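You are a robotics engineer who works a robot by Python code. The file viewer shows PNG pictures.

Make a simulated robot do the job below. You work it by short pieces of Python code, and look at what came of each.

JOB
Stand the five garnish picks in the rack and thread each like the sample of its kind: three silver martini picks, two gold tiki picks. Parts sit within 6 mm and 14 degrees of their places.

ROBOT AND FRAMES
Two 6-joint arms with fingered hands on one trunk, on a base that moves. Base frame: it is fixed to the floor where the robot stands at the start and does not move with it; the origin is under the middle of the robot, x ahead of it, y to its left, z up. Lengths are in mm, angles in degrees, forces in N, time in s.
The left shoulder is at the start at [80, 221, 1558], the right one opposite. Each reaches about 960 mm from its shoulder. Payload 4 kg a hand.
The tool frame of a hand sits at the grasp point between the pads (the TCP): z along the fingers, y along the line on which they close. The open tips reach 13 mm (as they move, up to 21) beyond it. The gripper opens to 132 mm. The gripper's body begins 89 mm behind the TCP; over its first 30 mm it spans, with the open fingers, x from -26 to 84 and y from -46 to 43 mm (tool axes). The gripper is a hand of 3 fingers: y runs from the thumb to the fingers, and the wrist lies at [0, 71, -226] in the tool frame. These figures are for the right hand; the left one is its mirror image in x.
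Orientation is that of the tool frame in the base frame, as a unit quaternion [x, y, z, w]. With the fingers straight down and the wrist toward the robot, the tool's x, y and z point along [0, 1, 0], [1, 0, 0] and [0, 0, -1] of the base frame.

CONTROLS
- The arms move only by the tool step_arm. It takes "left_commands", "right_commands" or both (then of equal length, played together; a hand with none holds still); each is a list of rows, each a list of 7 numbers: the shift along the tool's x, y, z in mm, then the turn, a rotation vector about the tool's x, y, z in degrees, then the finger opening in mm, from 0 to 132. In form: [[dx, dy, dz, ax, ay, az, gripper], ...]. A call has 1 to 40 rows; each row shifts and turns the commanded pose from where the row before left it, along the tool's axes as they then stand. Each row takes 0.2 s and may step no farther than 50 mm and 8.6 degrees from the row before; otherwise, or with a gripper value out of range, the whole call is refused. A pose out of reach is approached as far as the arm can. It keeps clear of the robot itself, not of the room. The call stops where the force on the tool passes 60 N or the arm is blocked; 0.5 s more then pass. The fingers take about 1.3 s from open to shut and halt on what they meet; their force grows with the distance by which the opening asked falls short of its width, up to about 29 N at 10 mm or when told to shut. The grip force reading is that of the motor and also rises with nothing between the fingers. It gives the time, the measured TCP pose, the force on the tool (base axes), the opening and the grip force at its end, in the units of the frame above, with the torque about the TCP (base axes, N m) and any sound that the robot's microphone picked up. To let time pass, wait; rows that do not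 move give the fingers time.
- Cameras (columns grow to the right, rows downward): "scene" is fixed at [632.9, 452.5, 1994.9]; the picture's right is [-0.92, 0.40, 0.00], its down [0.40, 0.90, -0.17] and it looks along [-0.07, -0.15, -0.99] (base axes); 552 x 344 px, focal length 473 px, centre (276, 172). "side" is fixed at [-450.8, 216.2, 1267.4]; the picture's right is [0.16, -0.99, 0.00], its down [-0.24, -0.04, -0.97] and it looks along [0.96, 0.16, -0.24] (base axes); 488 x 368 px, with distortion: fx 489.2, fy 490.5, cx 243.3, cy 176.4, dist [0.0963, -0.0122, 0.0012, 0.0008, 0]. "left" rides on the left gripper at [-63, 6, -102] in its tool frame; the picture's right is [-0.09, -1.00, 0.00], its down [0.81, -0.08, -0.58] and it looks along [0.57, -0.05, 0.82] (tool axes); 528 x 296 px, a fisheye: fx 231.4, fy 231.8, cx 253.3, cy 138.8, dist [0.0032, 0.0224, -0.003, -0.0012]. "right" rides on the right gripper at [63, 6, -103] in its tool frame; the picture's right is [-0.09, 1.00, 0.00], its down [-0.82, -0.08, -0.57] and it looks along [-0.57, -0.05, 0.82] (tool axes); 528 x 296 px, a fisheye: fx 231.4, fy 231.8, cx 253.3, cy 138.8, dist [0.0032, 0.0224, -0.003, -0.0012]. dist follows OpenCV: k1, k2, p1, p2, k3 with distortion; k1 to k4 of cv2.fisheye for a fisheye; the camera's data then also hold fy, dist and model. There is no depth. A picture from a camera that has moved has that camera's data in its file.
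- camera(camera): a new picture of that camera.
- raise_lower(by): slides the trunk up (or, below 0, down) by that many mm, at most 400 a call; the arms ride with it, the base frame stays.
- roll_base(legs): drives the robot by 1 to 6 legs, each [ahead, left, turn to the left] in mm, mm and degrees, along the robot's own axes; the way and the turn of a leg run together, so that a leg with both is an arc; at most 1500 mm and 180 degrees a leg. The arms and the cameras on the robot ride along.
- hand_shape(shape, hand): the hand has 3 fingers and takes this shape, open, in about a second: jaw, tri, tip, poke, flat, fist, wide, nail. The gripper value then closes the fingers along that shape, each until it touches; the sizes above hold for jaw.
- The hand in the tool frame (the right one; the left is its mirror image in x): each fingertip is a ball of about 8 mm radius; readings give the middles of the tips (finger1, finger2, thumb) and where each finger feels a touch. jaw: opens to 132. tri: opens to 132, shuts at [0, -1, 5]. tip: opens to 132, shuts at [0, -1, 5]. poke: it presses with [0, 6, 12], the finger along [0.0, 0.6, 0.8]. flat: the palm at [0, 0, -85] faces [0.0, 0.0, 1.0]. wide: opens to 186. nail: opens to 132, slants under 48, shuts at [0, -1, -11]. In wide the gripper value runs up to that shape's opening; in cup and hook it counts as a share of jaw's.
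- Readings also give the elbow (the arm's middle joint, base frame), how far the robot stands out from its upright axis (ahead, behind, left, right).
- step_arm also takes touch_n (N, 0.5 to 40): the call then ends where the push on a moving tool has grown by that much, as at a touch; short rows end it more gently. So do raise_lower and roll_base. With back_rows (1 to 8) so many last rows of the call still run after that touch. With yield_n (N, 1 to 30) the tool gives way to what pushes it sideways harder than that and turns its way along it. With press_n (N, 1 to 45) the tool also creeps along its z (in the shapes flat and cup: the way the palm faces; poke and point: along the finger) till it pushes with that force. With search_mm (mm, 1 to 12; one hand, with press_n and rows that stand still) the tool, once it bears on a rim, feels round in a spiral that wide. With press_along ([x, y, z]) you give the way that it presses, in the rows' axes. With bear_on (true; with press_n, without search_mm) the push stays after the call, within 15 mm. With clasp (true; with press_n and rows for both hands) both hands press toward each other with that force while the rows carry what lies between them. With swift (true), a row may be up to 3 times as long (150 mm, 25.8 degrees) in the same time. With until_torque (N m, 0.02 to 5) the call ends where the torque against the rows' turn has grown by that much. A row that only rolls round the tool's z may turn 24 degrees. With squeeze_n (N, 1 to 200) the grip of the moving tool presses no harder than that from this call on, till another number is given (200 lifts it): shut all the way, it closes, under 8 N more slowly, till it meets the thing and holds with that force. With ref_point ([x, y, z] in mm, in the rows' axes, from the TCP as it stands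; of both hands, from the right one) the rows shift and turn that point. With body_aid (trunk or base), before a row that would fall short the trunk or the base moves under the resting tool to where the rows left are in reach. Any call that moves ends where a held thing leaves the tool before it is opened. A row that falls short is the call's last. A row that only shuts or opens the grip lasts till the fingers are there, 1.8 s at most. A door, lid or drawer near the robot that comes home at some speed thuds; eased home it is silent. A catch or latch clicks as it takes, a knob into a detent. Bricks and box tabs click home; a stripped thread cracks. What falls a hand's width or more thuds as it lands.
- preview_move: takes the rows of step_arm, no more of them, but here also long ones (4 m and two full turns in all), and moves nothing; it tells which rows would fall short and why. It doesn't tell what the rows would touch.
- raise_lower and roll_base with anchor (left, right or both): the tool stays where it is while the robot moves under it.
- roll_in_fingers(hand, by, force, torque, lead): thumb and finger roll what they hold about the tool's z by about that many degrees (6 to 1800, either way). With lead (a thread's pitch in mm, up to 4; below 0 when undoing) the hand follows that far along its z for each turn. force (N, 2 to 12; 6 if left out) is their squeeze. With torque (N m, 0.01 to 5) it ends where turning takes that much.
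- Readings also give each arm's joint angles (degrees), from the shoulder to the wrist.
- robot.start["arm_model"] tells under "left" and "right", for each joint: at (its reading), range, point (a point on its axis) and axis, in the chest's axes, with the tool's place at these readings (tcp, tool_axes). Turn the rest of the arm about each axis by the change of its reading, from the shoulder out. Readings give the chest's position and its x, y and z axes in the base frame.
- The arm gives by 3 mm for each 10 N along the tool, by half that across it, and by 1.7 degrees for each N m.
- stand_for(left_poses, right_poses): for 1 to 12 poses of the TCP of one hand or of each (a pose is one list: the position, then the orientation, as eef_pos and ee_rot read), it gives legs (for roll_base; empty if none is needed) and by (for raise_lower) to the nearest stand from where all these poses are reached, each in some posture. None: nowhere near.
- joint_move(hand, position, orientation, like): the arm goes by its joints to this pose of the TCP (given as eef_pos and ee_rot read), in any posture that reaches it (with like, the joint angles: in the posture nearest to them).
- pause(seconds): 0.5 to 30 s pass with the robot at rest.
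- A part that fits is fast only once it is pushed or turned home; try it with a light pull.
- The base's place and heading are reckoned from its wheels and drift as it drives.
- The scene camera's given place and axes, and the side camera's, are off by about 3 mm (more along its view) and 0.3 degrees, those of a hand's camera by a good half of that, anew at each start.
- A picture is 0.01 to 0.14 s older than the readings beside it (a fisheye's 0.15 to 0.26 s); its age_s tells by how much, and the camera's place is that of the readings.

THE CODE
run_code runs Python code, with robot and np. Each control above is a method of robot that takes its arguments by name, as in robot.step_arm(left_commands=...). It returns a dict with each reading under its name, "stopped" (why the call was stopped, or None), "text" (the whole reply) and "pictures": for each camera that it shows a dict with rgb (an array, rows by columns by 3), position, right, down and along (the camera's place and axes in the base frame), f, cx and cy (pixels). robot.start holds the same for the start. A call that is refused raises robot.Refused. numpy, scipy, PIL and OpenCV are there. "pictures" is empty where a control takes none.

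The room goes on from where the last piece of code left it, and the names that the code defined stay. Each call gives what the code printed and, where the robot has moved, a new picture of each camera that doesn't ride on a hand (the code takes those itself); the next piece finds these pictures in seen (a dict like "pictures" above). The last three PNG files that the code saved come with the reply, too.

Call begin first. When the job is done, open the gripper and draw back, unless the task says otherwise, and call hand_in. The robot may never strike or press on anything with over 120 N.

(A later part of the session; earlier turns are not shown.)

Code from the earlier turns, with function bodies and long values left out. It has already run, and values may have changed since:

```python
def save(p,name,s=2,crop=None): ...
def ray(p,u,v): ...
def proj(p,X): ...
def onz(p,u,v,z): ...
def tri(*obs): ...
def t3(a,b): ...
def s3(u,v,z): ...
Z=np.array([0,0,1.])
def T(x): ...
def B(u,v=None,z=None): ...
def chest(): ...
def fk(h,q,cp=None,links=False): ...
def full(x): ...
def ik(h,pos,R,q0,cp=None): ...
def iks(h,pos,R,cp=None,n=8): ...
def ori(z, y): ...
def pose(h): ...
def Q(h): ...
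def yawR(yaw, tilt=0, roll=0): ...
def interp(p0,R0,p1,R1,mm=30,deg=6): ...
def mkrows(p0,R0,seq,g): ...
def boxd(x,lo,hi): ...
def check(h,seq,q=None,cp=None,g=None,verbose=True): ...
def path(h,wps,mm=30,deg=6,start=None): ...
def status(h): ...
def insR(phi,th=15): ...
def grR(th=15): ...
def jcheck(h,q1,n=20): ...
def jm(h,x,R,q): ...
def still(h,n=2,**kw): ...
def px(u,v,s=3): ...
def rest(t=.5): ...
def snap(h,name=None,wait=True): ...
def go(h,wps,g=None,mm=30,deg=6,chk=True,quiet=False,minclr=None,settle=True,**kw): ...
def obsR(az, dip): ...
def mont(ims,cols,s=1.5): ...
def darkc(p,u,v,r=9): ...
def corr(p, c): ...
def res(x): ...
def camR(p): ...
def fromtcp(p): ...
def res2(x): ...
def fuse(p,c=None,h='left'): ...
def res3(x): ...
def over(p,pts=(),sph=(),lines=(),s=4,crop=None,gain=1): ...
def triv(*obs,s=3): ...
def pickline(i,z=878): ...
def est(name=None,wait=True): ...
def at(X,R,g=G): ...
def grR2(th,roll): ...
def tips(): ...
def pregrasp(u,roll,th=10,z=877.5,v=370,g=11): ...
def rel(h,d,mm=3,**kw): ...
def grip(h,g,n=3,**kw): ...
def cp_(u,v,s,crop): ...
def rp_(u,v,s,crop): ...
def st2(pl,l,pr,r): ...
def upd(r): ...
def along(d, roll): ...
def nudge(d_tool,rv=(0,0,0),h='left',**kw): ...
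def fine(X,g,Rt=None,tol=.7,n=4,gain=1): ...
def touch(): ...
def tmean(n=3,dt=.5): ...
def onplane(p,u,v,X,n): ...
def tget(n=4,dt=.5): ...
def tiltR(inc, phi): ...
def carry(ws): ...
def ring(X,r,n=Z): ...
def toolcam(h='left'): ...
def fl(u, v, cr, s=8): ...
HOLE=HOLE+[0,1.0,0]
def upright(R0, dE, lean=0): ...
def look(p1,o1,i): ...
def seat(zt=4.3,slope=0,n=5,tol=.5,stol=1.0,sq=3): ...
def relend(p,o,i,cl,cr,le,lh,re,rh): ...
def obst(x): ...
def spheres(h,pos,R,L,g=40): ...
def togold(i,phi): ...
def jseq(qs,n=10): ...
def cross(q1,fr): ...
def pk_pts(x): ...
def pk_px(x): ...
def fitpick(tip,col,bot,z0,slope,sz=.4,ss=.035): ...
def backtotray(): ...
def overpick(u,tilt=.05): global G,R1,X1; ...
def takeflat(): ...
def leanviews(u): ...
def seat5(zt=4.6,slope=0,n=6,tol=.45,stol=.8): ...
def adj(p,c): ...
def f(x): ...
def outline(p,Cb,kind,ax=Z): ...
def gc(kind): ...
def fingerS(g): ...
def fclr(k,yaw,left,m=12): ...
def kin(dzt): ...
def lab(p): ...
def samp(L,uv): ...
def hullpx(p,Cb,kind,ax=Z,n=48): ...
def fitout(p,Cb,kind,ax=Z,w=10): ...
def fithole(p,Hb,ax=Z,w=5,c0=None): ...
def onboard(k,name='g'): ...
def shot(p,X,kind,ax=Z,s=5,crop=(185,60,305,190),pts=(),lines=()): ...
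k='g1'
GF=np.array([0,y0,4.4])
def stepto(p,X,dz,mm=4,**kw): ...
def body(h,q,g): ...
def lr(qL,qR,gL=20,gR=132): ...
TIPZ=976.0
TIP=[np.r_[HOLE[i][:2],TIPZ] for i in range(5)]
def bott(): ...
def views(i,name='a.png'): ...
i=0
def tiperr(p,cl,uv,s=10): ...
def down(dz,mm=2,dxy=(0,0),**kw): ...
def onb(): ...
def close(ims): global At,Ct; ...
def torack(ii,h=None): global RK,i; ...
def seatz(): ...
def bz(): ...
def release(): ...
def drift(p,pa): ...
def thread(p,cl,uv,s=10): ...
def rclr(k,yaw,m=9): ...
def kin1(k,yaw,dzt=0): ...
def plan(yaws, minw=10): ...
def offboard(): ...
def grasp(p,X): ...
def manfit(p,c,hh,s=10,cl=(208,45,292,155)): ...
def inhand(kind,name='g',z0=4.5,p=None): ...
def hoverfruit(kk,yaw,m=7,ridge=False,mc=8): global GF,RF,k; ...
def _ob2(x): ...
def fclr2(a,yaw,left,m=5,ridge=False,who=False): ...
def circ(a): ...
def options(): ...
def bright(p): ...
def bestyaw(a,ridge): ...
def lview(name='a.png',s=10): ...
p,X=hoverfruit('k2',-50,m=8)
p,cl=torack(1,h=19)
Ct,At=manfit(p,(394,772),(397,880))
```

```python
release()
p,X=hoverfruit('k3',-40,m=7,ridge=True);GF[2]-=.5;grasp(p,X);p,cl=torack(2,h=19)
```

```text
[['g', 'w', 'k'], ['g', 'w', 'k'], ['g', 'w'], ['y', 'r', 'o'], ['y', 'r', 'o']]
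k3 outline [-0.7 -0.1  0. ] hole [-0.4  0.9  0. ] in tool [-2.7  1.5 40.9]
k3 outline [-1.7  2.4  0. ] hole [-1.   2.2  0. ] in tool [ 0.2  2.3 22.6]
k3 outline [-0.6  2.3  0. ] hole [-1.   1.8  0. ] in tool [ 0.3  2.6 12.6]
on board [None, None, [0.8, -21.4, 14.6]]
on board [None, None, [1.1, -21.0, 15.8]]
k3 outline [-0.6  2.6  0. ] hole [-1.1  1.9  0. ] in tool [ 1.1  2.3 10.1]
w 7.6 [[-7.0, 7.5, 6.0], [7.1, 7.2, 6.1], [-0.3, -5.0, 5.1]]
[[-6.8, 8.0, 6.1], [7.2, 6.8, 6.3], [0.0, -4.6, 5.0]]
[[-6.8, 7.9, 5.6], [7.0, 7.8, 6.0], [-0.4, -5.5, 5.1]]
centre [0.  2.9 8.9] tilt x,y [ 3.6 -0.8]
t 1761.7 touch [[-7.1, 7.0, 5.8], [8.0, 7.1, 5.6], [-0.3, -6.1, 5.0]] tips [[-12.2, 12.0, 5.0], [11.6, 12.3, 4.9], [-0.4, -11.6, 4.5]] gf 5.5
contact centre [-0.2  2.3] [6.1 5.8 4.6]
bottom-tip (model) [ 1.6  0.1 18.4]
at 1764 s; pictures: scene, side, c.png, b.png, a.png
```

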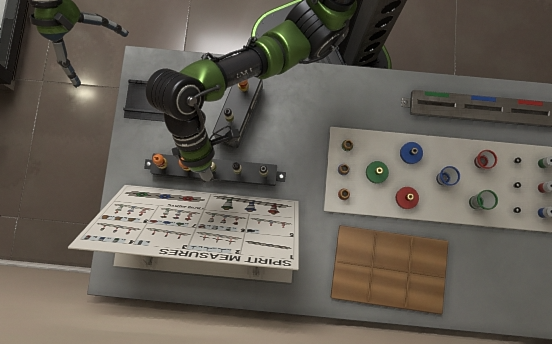

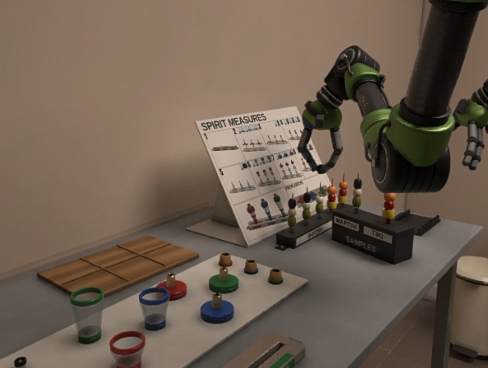

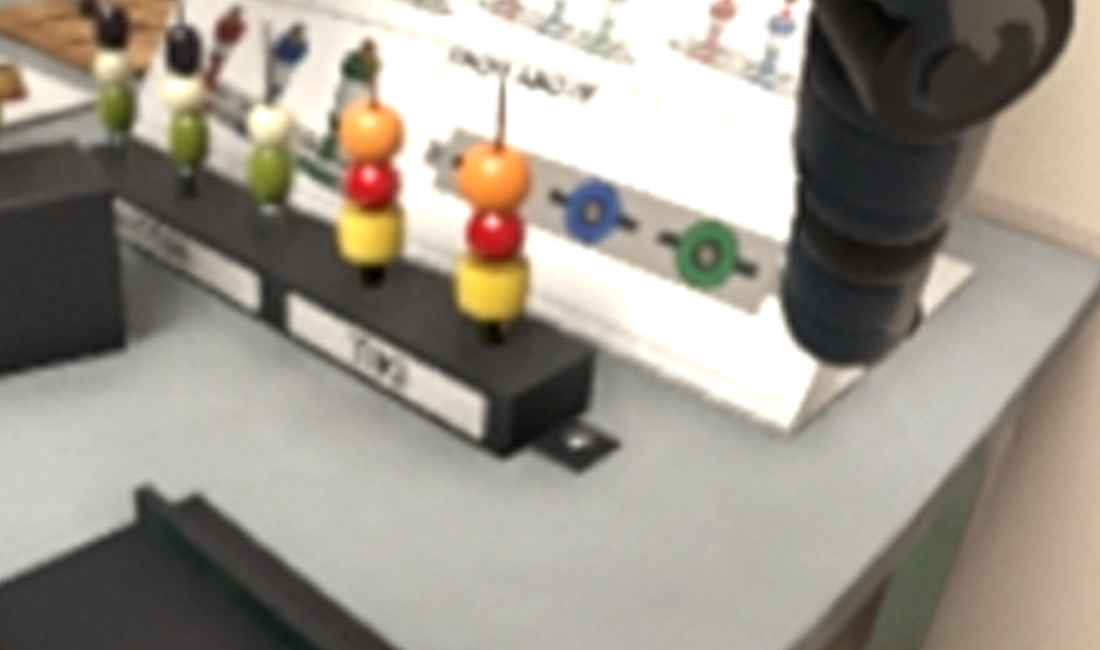

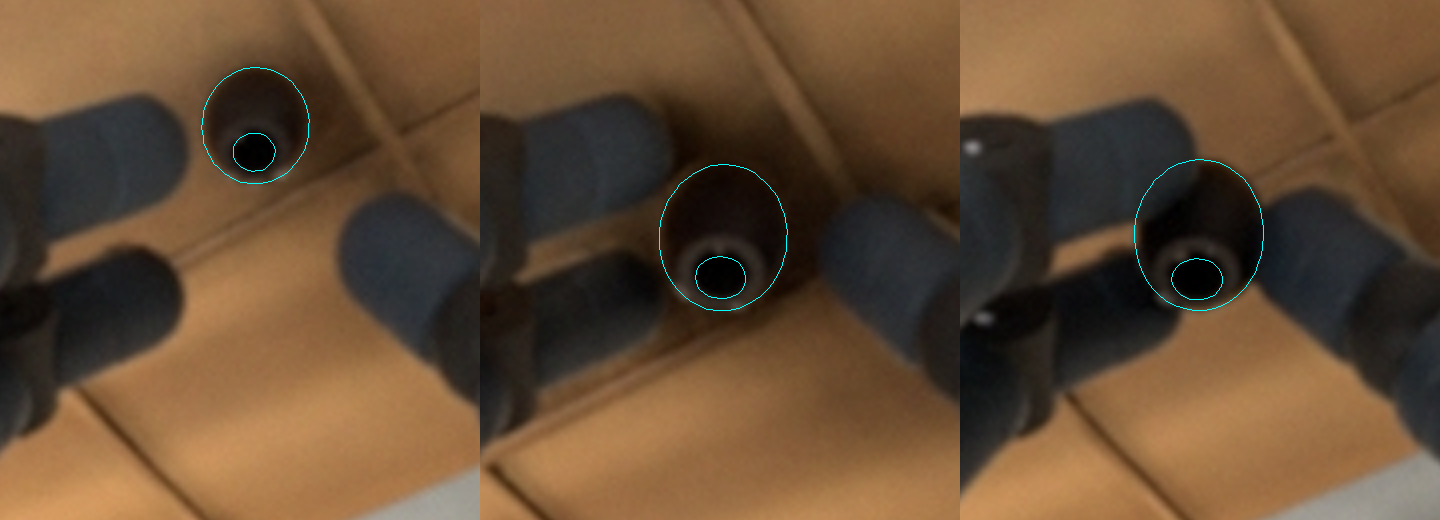

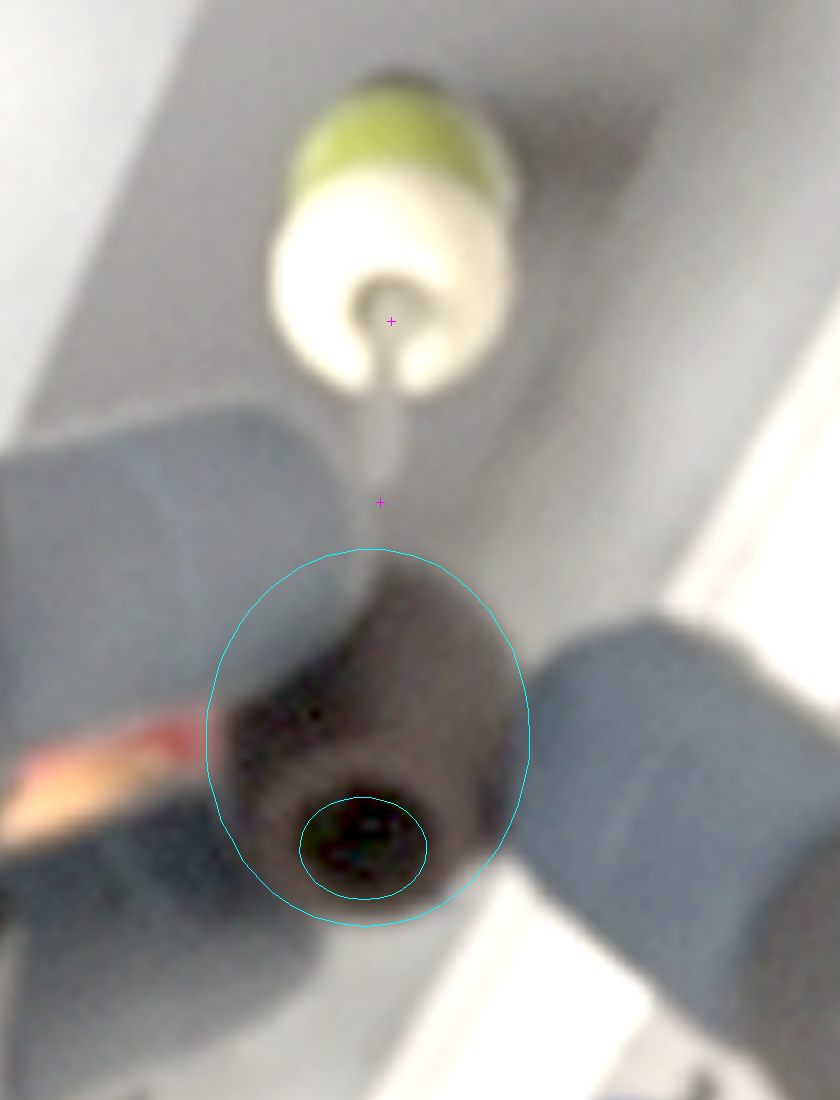

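```python
Ct,At=manfit(p,(371,736),(365,836));thread(p,cl,(377,503))
```

```text
centre [-0.   2.7  8.4] tilt x,y [-2.4 -0.1]
tip-model [ 1.7 -0.   0. ] tip-bottom [ -0.8  -0.8 -18.9]
corr 0.99 n 1540 left over [-0.6  0.4 -0. ] h 4.9
bottom 939.3 seat 940.5999999999999 F [ 0.1  -0.18  2.2 ] [[-6.9, 7.1, 6.4], [6.8, 7.0, 6.4], [-0.2, -5.9, 5.1]]
at 1773 s; pictures: scene, side, a.png
```

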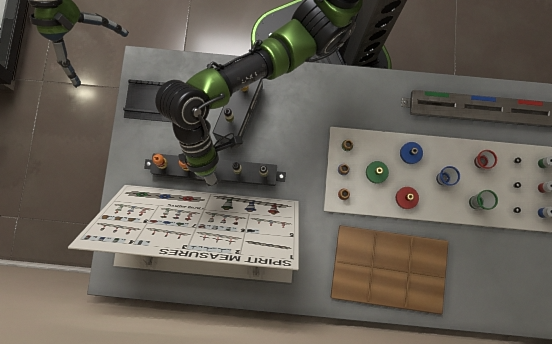

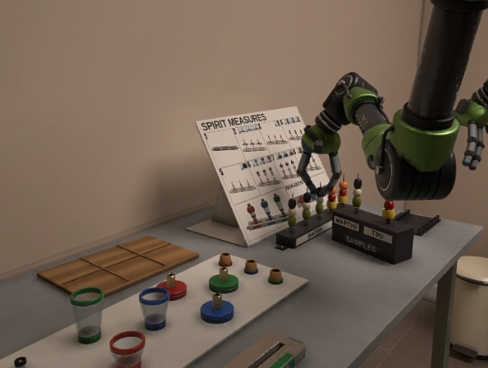

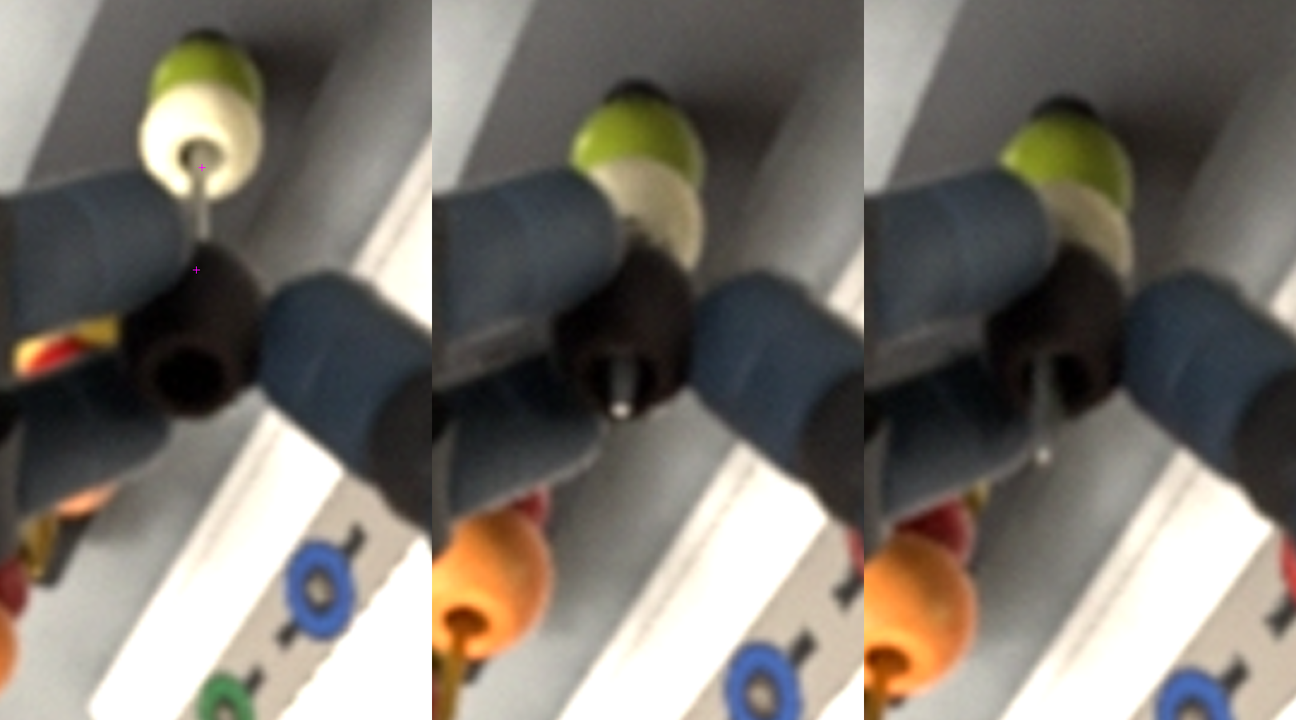

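```python
release()
go('left',[((480,530,1060),yawR(-70)),((290,550,1060),yawR(-58)),((130,620,1040),yawR(-45))],g=100,minclr=15)
go('right',[((600,360,1030),obsR(146,60))],minclr=10);rest(2);o1=snap('right','f1')
go('right',[((640,430,1010),obsR(150,60))],minclr=10);rest();o2=snap('right','f2')
save(np.vstack([over(o1,s=6,crop=(90,60,370,190),gain=1.3)[::-1,::-1],over(o2,s=6,crop=(60,50,340,190),gain=1.3)[::-1,::-1]]),'a.png',1)
sd=robot.camera(camera='side')['pictures']['side'];save(over(sd,s=10,crop=(270,165,420,265),gain=1.7),'b.png',1)
import os;os.remove('c.png')
```

```text
[['g', 'w', 'k'], ['g', 'w', 'k'], ['g', 'w', 'k'], ['y', 'r', 'o'], ['y', 'r', 'o']]
left T [ 129.37  620.31 1037.2 ] z [0.004, -0.002, -1.0] y [0.707, -0.707, 0.004] F [ 0.61 -0.69  0.4 ] w 100.2 gf 0.1 q [  64.   12.  114.  -26.  -95. -147.] t 1783.5
right T [ 600.06  357.9  1033.3 ] z [-0.412, 0.277, -0.868] y [-0.557, -0.831, -0.001] F [ 0.97  0.31 -0.6 ] w 132.0 gf 0.1 q [ -33.   26.   88. -160.   69.   18.] t 1785.7
right T [ 642.16  430.17 1006.4 ] z [-0.437, 0.254, -0.863] y [-0.505, -0.863, 0.001] F [0.16 0.54 0.6 ] w 132.0 gf 0.0 q [ -32.   40.   59. -154.   57.    7.] t 1790.1
at 1791 s; pictures: scene, side, a.png, b.png
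```

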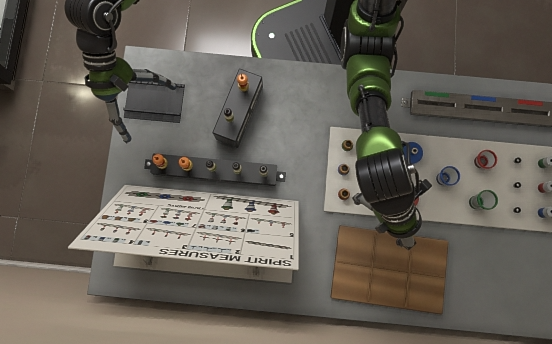

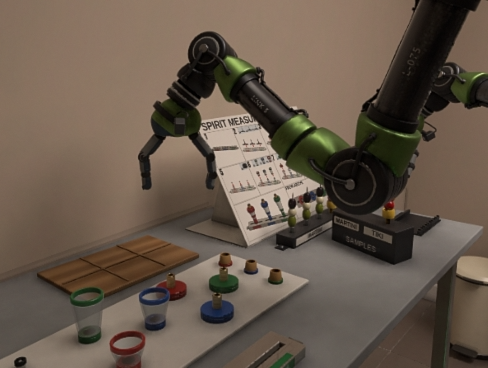

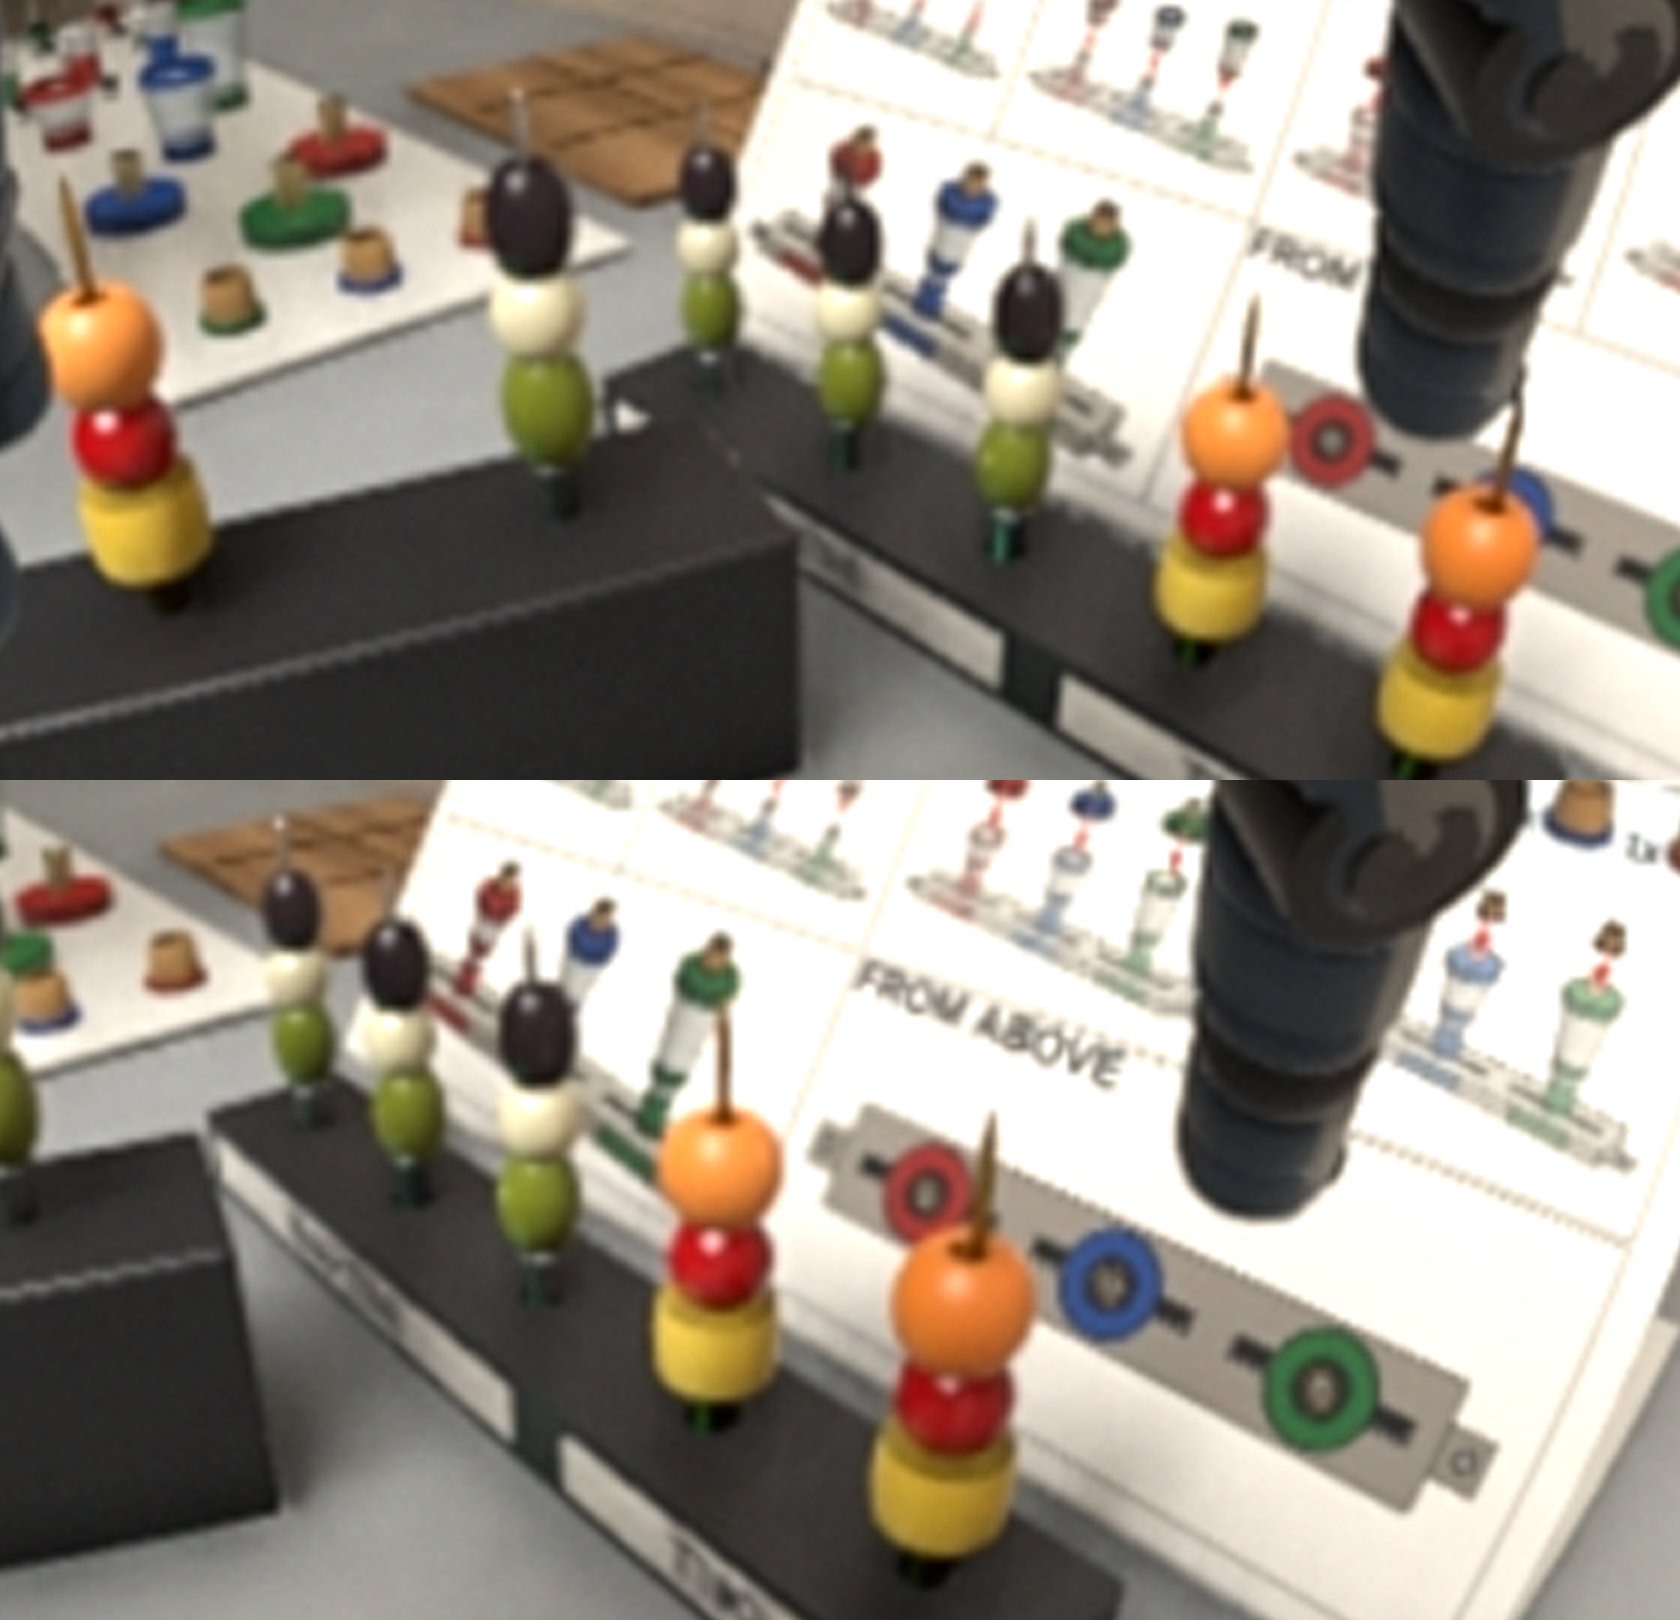

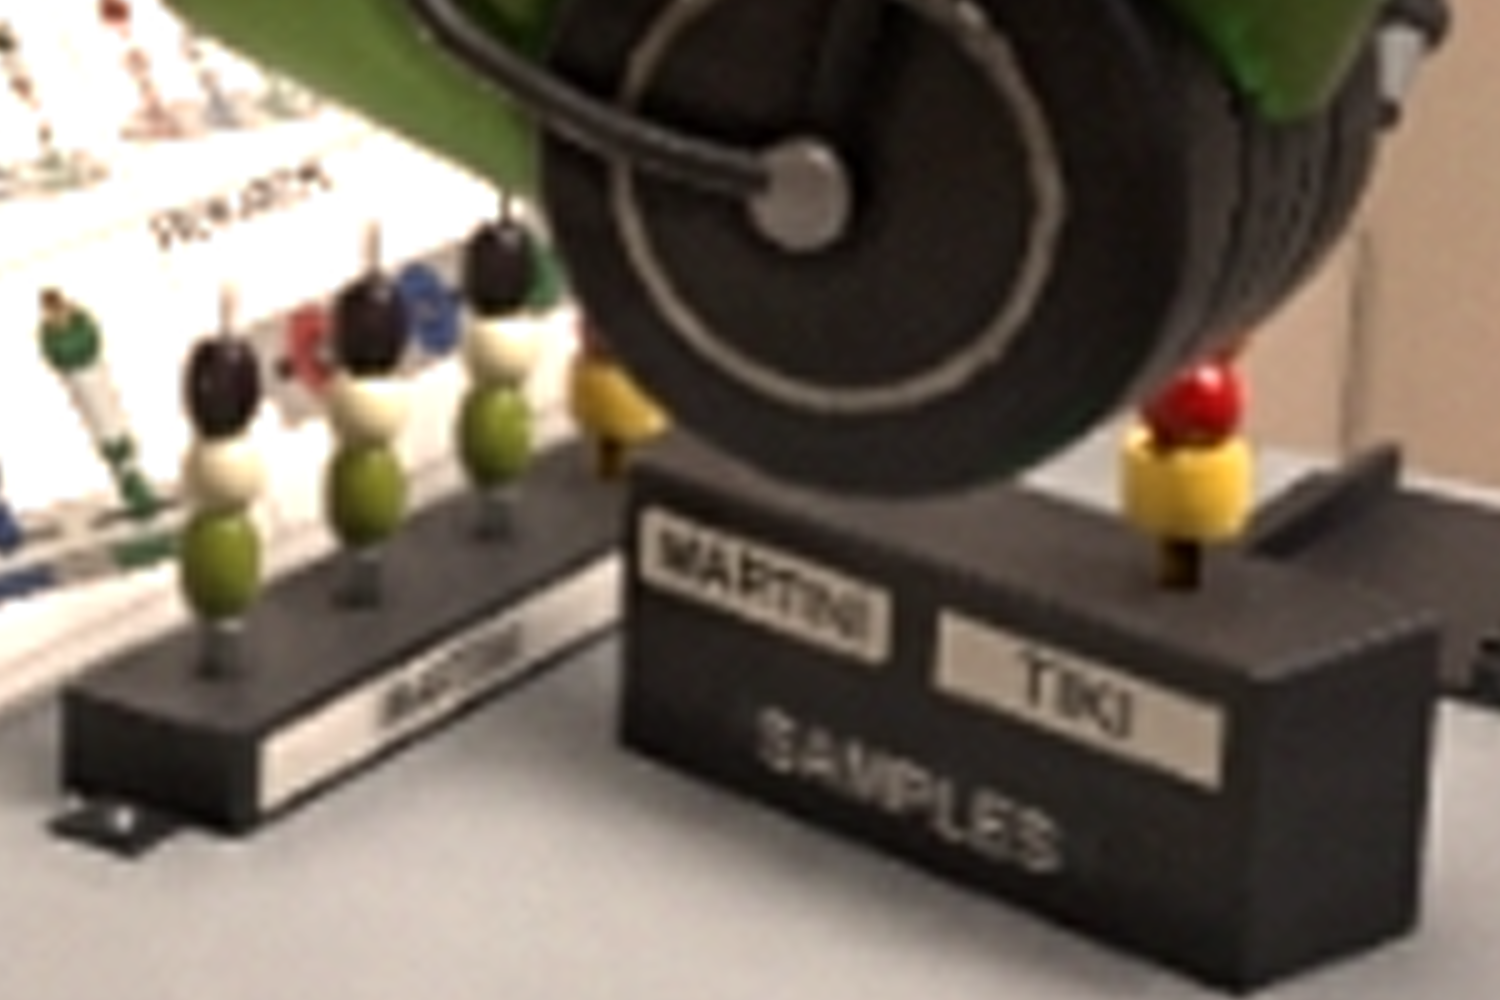

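```python
go('right',[((700,350,1050),obsR(146,60)),((860,240,1030),obsR(135,55))],minclr=10)
go('left',[((80,580,1050),yawR(-40))],g=132,minclr=15)
r=upd(robot.raise_lower(by=150));rest(3);status('left');status('right')
sd=robot.camera(camera='side')['pictures']['side'];sc=robot.camera(camera='scene')['pictures']['scene']
# tips and handle feet read in the two right-camera views (flipped 6x crops)
c1=(90,60,370,190);c2=(60,50,340,190)
tips1=[(703,103),(852,158),(1030,220),(1254,295),(1523,375)];tips2=[(281,40),(392,92),(531,148),(724,228),(992,332)]
foot1=[(711,383),(845,460),(1006,552),(1194,652),(1412,768)];foot2=[(311,340),(411,417),(540,513),(713,638),(927,793)]
for j in range(5):
    out=[]
    for o,c,tp,ft in((o1,c1,tips1,foot1),(o2,c2,tips2,foot2)):
        n=np.cross(Z,B(HOLE[j])-o['position']);n/=np.linalg.norm(n);m=np.cross(n,Z);X=[]
        for uv in(tp[j],ft[j]):
            a,d=ray(o,*fl(*uv,c,6));X.append(a+d*((B(HOLE[j])-a)@m)/(d@m))
        v=X[0]-X[1];out.append('lean %.1f deg, tip %.1f above rack'%(np.degrees(np.arctan2(v@n,v[2])),v[2]))
    print(j+1,out)
L=[[B(HOLE[j]),B(TIP[j])] for j in range(5)]
save(np.hstack([over(sd,s=7,crop=(270,165,420,265),gain=1.7),over(sd,lines=L,s=7,crop=(270,165,370,265),gain=1.7)]),'a.png',1)
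save(np.vstack([robot.start['pictures']['scene']['rgb'],sc['rgb']]),'b.png',2)
```

```text
right T [ 857.86  242.58 1032.2 ] z [-0.407, 0.401, -0.821] y [-0.702, -0.713, 0.0] F [ 0.58 -0.02  0.  ] w 132.0 gf 0.1 q [  -5.   36.   69. -143.   69.   -1.] t 1794.4
left T [  78.1   579.53 1051.7 ] z [-0.003, 0.003, -1.0] y [0.762, -0.647, -0.004] F [ 0.01 -0.22 -0.4 ] w 130.8 gf 0.0 q [  71.    9.  122.  -25.  -97. -150.] t 1796.1
left T [  80.49  580.16 1190.3 ] z [-0.003, 0.003, -1.0] y [0.762, -0.647, -0.004] F [ 0.09  0.05 -0.1 ] w 130.8 gf 0.0 q [  71.    9.  122.  -25.  -97. -150.] t 1801.3
right T [ 857.89  241.91 1170.8 ] z [-0.407, 0.401, -0.821] y [-0.702, -0.713, 0.0] F [-0.55  0.38  0.1 ] w 132.0 gf 0.0 q [  -5.   36.   69. -143.   69.   -0.] t 1801.3
1 ['lean -0.9 deg, tip 91.0 above rack', 'lean -0.5 deg, tip 92.9 above rack']
2 ['lean -1.1 deg, tip 90.4 above rack', 'lean -1.4 deg, tip 90.2 above rack']
3 ['lean -0.1 deg, tip 91.9 above rack', 'lean -1.0 deg, tip 90.6 above rack']
4 ['lean -0.1 deg, tip 92.3 above rack', 'lean 0.0 deg, tip 91.7 above rack']
5 ['lean 0.3 deg, tip 96.1 above rack', 'lean 0.3 deg, tip 94.5 above rack']
at 1801 s; pictures: scene, side, a.png, b.png
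```

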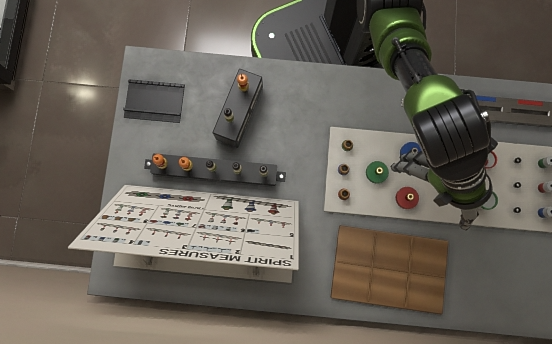

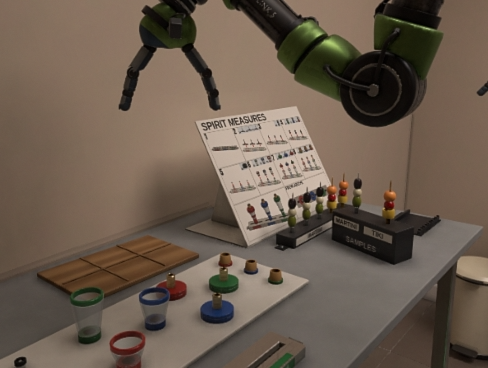

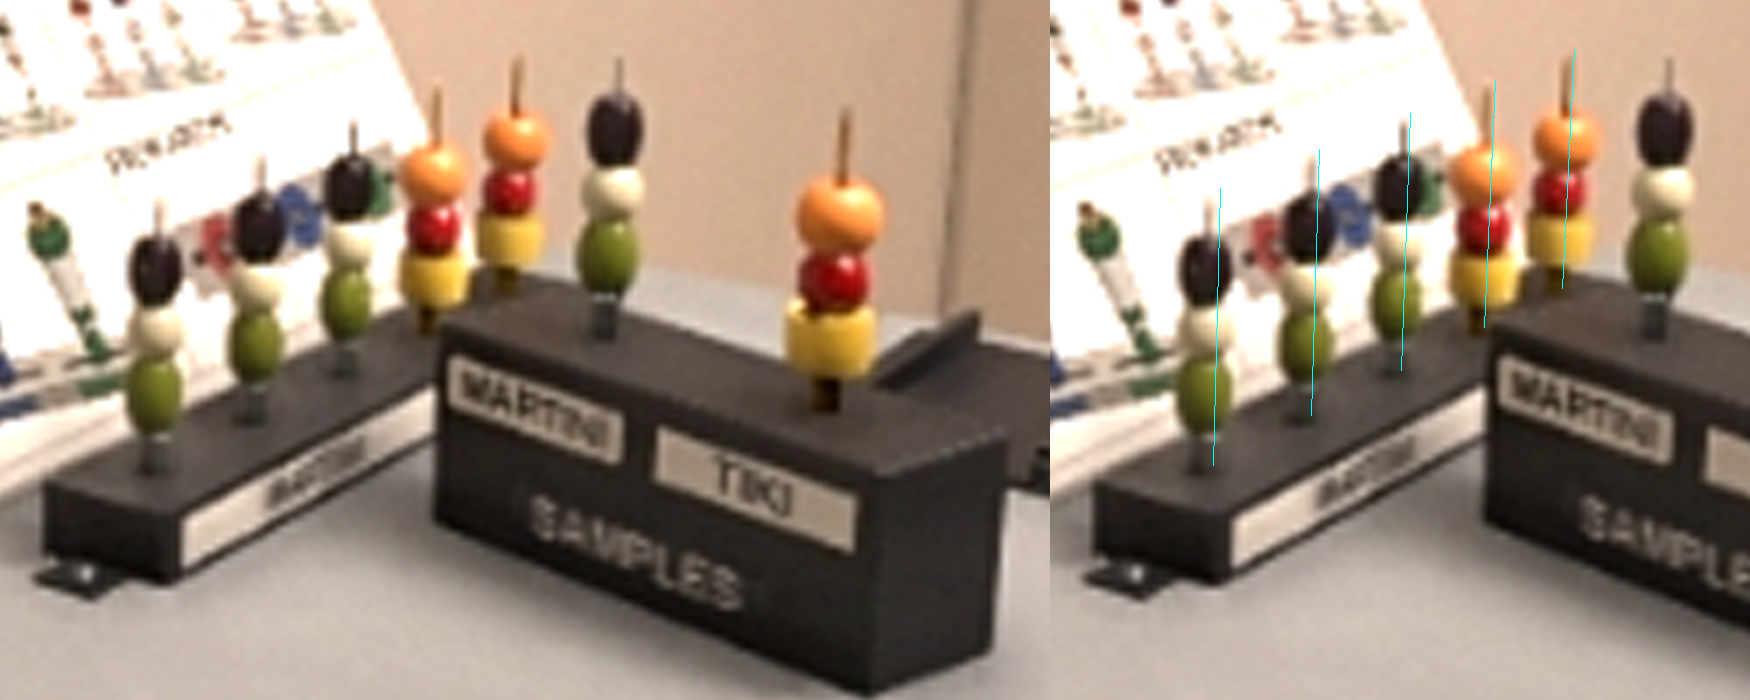

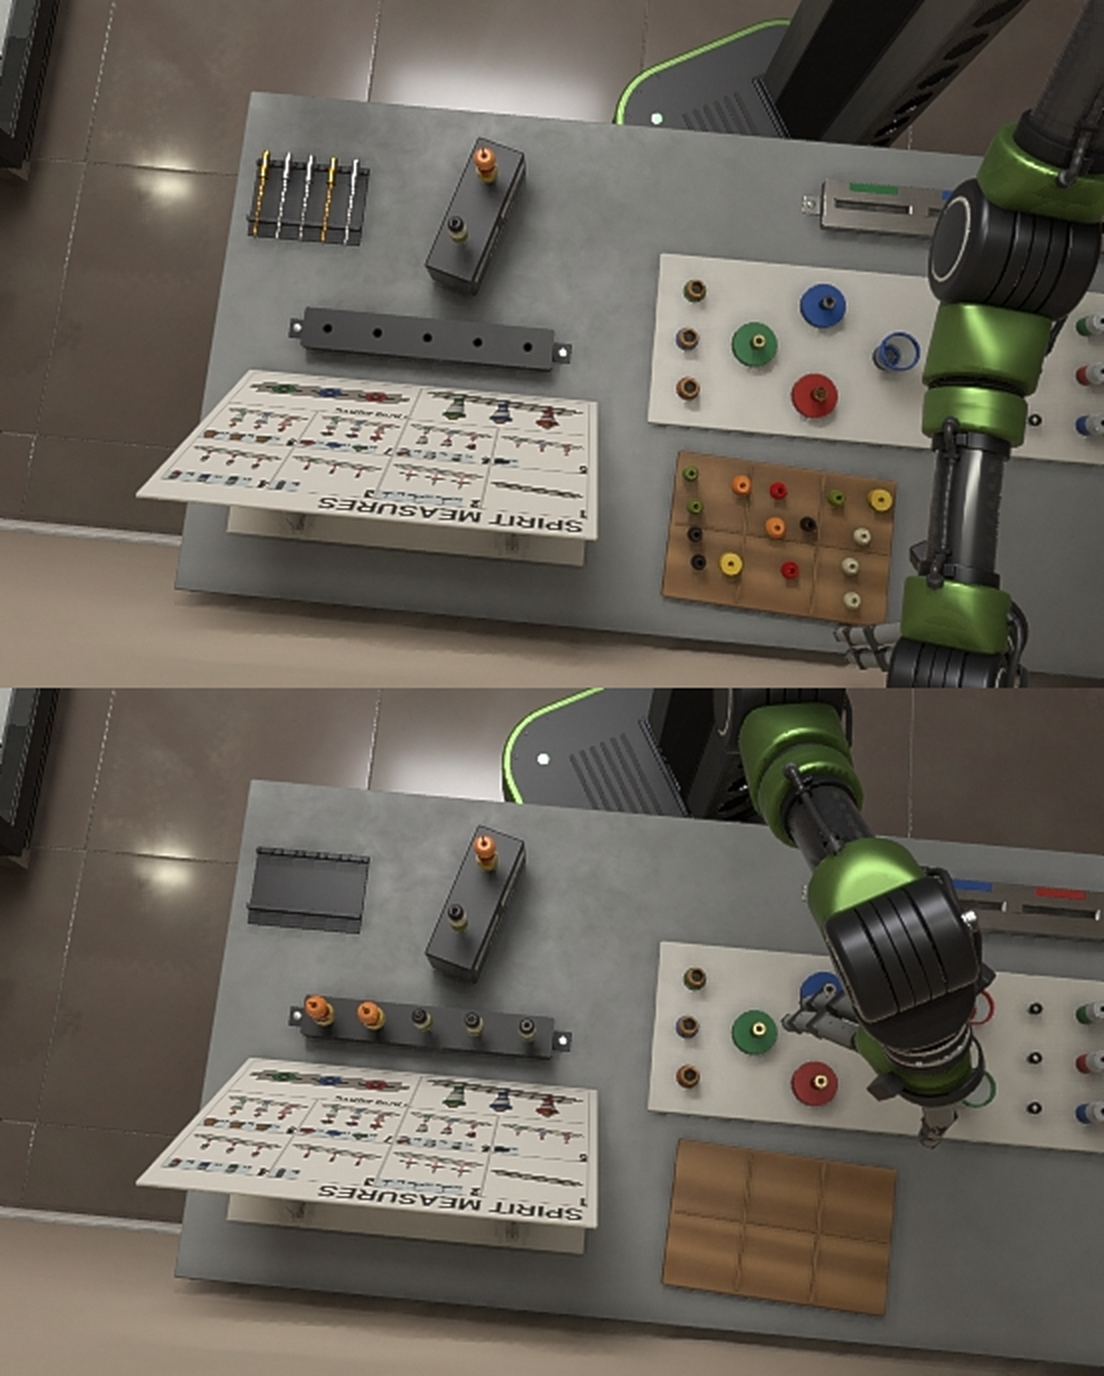

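Request:
hand_in()

```text
Handed in.
```

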